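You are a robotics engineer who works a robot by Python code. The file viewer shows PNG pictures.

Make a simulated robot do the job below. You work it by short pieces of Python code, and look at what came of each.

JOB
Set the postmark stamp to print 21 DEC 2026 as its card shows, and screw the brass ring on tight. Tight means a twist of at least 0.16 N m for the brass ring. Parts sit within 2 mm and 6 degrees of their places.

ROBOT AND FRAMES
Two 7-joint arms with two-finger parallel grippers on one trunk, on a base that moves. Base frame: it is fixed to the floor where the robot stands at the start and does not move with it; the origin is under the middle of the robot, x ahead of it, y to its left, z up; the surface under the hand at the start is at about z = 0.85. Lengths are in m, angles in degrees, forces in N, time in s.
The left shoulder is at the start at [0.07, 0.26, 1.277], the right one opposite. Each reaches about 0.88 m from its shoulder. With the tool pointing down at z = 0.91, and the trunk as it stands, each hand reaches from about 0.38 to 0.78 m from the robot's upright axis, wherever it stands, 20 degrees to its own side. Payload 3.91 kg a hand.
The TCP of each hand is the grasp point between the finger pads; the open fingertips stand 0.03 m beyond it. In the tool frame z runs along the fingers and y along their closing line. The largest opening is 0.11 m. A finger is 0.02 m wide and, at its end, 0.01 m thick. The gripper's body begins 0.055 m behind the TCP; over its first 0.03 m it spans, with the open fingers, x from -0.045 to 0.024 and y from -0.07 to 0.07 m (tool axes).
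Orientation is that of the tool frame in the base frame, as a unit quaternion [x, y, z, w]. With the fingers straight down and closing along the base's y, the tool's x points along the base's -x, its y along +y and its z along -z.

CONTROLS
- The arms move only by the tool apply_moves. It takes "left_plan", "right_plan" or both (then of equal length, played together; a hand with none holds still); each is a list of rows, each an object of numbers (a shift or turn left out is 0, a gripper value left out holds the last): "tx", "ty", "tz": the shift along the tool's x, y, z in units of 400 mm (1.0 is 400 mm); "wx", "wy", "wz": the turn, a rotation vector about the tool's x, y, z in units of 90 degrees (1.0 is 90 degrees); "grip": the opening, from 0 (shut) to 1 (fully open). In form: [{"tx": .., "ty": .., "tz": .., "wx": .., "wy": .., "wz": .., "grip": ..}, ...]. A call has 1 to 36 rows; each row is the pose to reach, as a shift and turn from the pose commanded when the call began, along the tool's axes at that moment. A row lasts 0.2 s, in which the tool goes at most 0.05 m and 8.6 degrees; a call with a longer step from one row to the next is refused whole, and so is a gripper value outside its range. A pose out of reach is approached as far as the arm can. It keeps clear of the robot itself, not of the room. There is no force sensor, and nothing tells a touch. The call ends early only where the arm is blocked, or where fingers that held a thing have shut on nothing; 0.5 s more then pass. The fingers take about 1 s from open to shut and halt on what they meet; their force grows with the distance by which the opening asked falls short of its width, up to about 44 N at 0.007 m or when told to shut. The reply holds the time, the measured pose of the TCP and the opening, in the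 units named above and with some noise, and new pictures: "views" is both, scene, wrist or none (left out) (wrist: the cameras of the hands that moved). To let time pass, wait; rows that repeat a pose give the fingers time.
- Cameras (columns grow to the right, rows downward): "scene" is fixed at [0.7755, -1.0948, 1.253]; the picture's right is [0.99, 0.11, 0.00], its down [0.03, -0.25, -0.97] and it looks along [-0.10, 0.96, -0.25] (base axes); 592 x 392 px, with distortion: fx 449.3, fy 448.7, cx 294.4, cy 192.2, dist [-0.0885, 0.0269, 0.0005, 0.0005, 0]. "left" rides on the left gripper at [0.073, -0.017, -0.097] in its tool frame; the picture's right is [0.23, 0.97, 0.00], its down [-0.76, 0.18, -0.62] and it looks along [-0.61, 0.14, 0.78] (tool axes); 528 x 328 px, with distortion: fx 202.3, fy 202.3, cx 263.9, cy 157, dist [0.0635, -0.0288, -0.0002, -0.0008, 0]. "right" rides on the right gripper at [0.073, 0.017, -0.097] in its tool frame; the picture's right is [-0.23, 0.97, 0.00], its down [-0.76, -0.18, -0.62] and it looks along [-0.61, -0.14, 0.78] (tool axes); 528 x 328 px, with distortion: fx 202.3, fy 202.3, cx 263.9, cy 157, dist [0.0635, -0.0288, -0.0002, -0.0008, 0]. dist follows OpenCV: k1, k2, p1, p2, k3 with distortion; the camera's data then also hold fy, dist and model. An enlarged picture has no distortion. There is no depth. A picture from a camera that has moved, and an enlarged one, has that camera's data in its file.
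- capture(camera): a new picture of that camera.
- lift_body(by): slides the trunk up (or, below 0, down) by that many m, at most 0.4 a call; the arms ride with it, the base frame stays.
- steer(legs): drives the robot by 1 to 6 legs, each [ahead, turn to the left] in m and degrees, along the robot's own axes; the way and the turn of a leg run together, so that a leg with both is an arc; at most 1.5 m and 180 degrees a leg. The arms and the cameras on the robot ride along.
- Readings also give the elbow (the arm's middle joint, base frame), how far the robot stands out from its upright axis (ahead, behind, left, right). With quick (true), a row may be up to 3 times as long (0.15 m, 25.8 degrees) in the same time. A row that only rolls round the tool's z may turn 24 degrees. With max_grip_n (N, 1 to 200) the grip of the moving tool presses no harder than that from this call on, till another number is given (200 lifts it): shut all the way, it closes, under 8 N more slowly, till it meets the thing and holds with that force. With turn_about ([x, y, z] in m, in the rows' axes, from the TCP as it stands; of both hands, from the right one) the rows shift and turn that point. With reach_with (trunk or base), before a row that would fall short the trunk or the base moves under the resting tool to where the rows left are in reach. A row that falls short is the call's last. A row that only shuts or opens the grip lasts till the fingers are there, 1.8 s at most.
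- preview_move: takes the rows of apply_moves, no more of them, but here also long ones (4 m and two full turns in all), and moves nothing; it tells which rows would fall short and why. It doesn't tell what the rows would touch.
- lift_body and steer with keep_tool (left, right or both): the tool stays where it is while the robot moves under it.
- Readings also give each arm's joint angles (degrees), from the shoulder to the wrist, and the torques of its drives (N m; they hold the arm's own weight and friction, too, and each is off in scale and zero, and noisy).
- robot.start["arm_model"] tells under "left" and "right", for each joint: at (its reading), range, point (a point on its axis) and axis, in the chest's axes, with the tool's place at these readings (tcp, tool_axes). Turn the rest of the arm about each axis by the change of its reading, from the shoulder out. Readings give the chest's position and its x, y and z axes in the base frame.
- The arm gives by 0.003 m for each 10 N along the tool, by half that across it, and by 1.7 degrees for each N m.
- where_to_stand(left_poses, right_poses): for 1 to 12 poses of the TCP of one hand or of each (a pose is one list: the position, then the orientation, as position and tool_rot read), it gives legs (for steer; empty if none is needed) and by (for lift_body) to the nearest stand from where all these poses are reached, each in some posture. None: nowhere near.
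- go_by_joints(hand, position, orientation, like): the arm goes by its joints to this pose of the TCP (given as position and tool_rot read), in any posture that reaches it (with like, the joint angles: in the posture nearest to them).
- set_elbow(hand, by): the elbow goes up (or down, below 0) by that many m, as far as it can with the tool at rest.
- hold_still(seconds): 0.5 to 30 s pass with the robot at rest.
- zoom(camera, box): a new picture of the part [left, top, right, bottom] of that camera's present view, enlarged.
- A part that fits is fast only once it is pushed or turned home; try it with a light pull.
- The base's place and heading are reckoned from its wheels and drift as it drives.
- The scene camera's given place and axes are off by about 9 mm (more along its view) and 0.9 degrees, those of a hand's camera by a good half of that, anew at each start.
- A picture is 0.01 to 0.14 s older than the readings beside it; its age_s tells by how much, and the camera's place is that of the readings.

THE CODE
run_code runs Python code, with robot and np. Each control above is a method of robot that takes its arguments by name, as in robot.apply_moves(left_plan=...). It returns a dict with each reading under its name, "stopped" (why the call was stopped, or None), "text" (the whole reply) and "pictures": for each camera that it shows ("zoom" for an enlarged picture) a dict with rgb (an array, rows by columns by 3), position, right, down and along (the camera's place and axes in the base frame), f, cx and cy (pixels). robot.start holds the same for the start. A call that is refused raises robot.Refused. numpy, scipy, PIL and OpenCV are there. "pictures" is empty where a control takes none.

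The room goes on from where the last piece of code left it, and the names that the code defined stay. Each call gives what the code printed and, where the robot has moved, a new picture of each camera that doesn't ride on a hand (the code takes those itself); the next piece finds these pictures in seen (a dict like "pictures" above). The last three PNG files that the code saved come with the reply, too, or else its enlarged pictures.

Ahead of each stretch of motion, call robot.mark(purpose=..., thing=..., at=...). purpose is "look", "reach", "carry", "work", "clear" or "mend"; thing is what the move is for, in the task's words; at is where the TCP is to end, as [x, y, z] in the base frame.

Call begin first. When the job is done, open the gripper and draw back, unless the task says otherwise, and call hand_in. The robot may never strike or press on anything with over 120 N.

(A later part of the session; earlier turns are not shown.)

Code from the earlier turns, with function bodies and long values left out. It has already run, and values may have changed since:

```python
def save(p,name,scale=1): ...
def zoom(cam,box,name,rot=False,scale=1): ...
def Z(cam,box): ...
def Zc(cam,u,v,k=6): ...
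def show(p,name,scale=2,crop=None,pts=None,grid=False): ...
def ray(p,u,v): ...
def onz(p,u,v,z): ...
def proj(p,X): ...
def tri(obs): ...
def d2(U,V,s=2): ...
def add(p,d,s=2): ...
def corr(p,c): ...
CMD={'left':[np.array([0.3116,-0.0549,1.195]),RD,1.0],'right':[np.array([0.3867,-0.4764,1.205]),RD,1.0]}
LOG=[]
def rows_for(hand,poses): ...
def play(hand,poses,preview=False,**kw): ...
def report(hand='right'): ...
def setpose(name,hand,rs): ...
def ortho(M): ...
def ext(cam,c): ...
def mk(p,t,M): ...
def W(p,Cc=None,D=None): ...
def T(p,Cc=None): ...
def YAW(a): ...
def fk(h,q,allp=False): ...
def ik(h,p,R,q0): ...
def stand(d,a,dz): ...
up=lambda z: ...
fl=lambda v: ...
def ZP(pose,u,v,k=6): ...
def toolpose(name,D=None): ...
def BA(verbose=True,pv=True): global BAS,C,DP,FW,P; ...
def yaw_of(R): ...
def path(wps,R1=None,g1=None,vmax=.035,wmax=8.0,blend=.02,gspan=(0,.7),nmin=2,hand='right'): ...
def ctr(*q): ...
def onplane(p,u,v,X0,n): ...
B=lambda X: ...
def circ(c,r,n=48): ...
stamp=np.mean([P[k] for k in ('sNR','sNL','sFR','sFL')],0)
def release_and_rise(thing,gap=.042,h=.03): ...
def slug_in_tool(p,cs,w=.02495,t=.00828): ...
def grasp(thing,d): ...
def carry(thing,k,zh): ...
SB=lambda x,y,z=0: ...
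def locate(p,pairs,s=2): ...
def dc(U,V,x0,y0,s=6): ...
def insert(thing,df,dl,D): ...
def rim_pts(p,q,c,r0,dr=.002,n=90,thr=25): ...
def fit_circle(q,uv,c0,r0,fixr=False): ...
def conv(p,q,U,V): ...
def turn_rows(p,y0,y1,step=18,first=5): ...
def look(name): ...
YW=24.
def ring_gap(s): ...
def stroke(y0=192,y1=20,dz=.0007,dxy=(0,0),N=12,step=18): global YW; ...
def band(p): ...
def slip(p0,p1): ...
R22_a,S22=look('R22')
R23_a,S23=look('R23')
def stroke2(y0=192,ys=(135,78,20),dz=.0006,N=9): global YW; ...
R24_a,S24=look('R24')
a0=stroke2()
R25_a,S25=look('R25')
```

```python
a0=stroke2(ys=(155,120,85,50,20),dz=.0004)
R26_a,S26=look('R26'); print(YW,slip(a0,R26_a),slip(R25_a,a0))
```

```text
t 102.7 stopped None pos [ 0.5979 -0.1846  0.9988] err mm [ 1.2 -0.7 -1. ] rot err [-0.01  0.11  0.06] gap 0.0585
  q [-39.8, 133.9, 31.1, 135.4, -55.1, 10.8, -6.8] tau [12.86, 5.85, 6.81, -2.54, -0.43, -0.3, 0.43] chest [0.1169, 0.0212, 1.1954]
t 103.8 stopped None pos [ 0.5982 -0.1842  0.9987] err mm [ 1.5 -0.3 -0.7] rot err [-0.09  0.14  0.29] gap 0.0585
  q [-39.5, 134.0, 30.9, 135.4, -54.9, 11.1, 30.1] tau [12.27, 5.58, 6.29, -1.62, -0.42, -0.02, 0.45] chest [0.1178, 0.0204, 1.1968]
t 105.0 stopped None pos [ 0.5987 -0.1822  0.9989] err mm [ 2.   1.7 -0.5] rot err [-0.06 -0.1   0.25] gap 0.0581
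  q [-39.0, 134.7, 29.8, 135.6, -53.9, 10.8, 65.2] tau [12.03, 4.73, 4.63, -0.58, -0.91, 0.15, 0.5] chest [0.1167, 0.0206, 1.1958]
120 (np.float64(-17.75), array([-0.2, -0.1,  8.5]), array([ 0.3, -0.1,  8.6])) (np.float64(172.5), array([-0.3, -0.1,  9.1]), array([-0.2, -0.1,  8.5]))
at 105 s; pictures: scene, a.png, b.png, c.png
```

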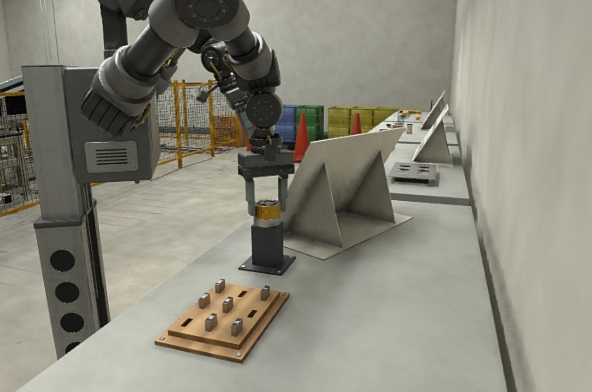

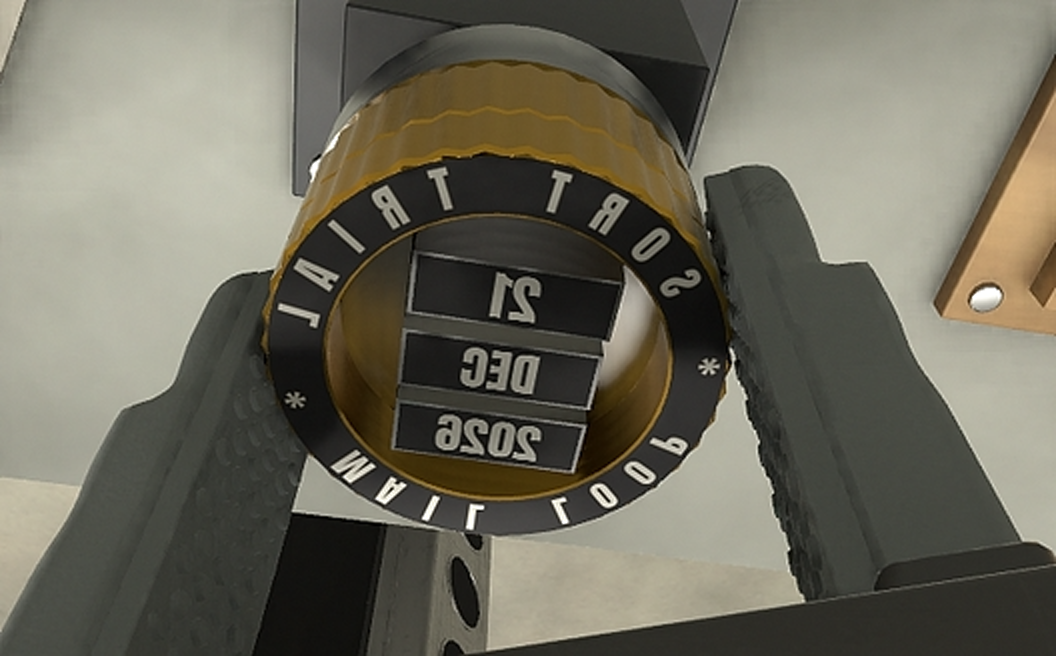

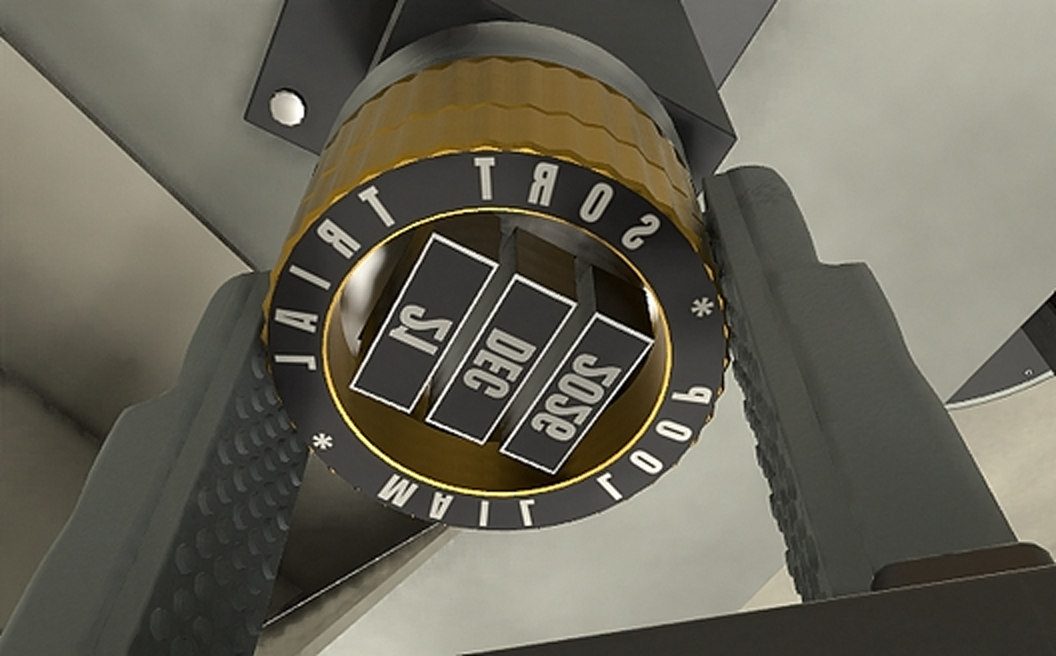

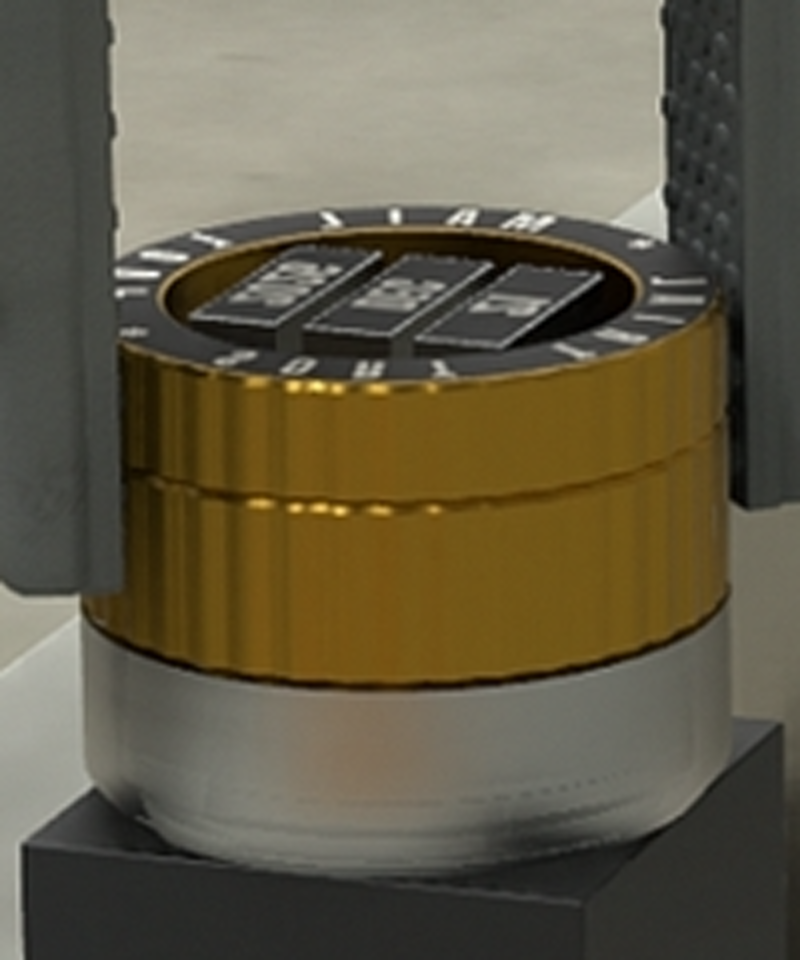

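```python
p=CMD['right'][0]
robot.mark(purpose='work',thing='brass ring',at=fl(p))
ps=[(p,YAW(y),0.0) for y in (119.5,118,116,114,112,110.5,110)]
r=play('right',ps,max_grip_n=20); YW=110
R27_a,S27=look('R27'); print(slip(R26_a,R27_a))
t7=[l[2]['right_joint torques'][6] for l in LOG[:-3]]; print(np.mean(t7),np.std(t7))
```

```text
t 106.6 stopped None pos [ 0.5973 -0.1814  0.9994] err mm [ 0.6  2.5 -0. ] rot err [-0.23 -0.12  1.19] gap 0.059
  q [-38.9, 135.0, 29.6, 135.6, -53.5, 10.8, 74.4] tau [12.2, 4.49, 3.93, -1.26, -1.06, 0.31, 0.94] chest [0.1167, 0.0207, 1.1958]
(np.float64(-8.75), array([ 0.3, -0.1,  8.6]), array([ 1.3, -0. ,  8.6]))
0.366578947368421 0.038407531867527295
at 107 s; pictures: scene, b.png, c.png
```

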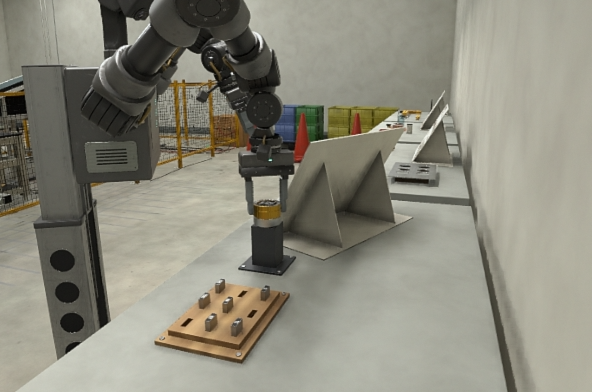

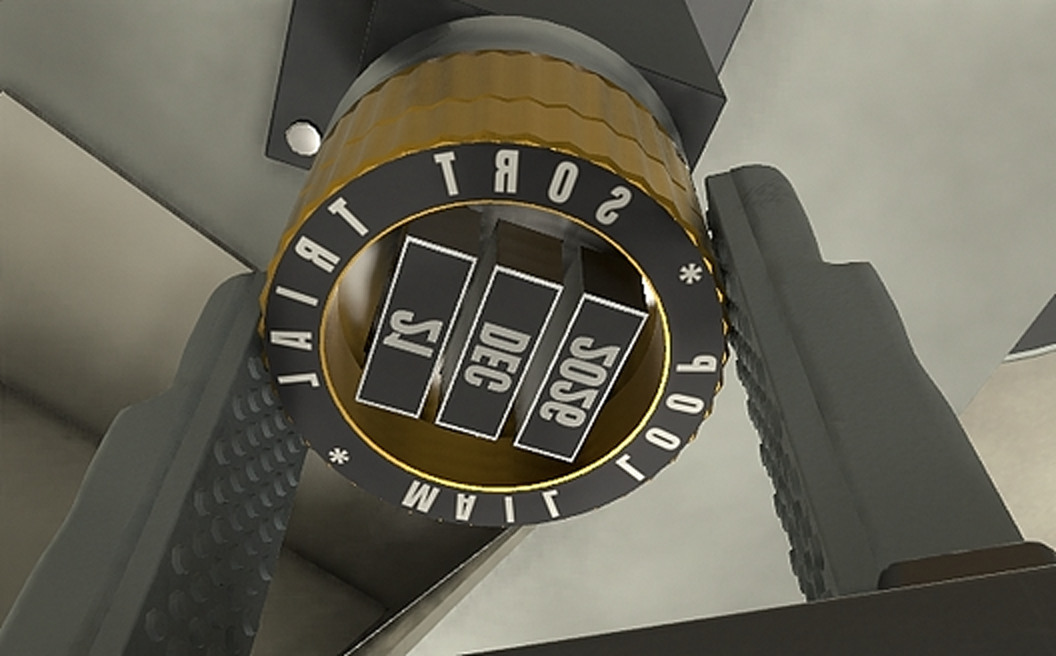

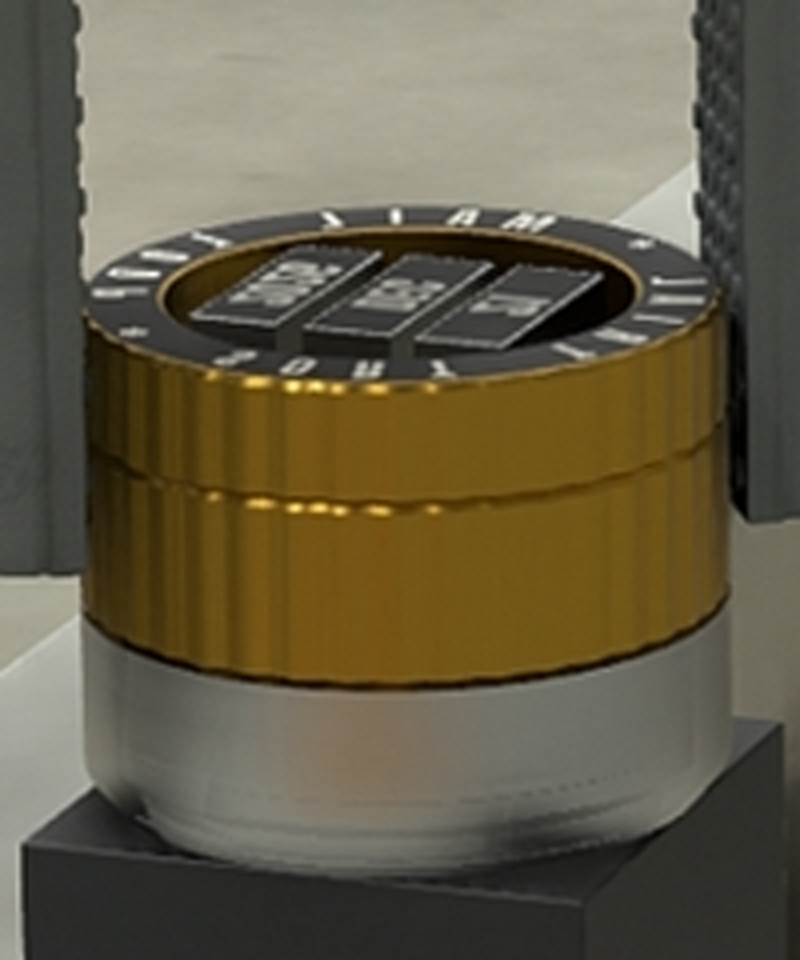

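```python
p,R0,_=CMD['right']; end=p+np.array([-.03,-.11,.12])
CMD['right'][2]=.08/.11
ps=[(p,R0,.08/.11)]+path([p+up(.07),end],g1=1.0,gspan=(.3,.9),vmax=.03,blend=.035)
r=play('right',ps,preview=True); assert 'every row' in r['text']
robot.mark(purpose='clear',thing='brass ring',at=fl(end))
r=play('right',ps,views='wrist'); setpose('R28','right',[r])
S28=Zc('scene',268,200,6); show(S28,'a.png',4,crop=(190,140,390,380))
q=W(dict(r['pictures']['right'],cam='right',pose='R28')); u,v=proj(q,stamp+up(.012)); print(u,v)
R28=ZP('R28',u,v,5); show(R28,'b.png')
show(Z('scene',[140,120,420,370]),'c.png')
```

```text
every row is in reach
t 109.5 stopped None pos [ 0.5679 -0.2923  1.1183] err mm [ 1.2  1.6 -1.1] rot err [-0.07 -0.09  0.11] gap 0.1099
  q [0.4, 126.5, 11.5, 134.9, -69.1, 32.5, 54.8] tau [6.33, 9.81, 7.11, -4.62, -0.12, -0.15, 0.42] chest [0.1168, 0.0201, 1.1977]
229.49637266132316 156.4382305316587
at 109 s; pictures: scene, a.png, b.png, c.png
```

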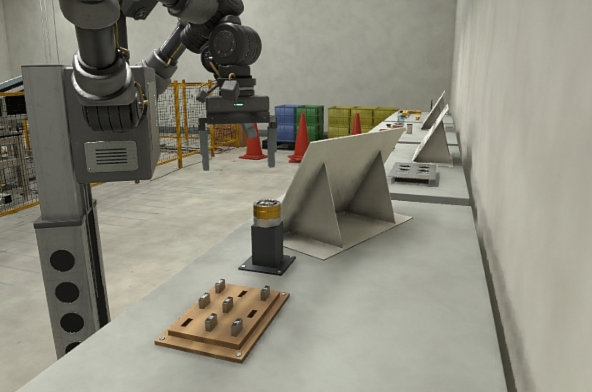

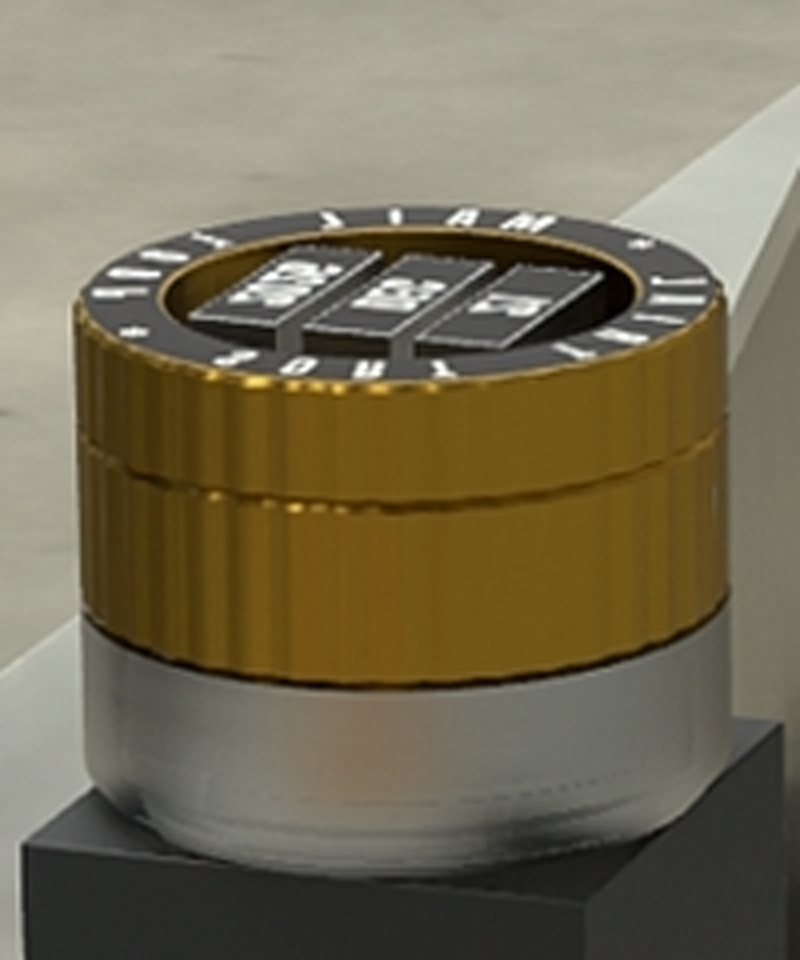

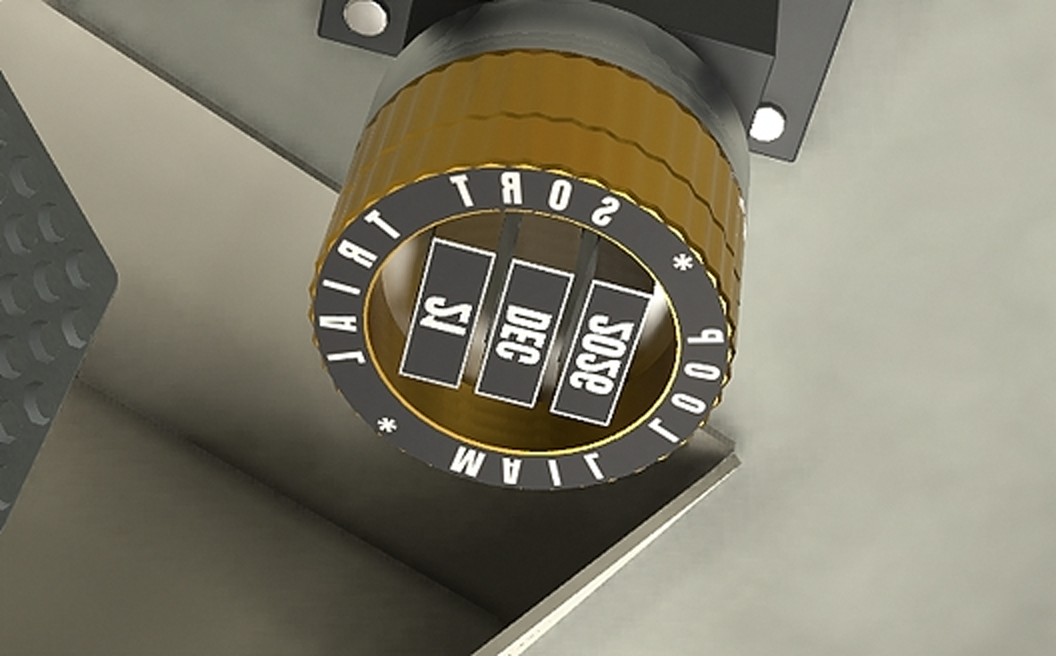

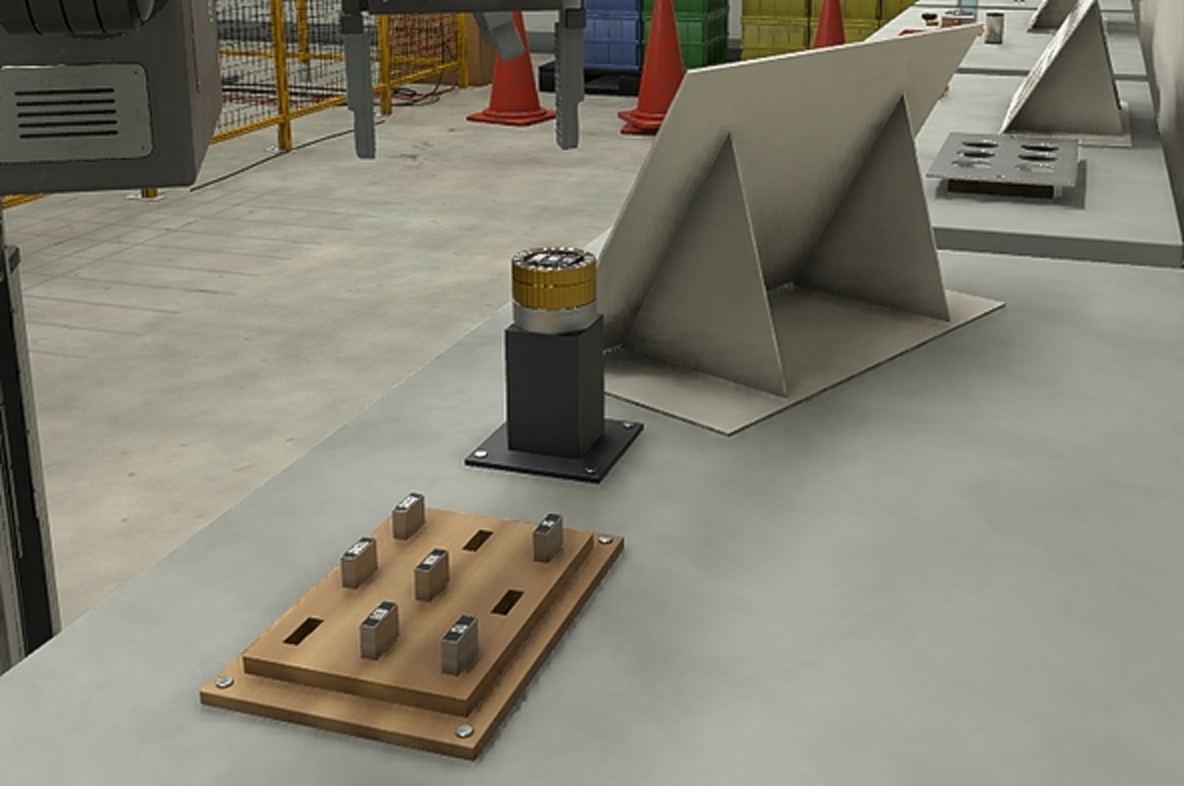

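Request:
hand_in()

```text
Handed in.
```

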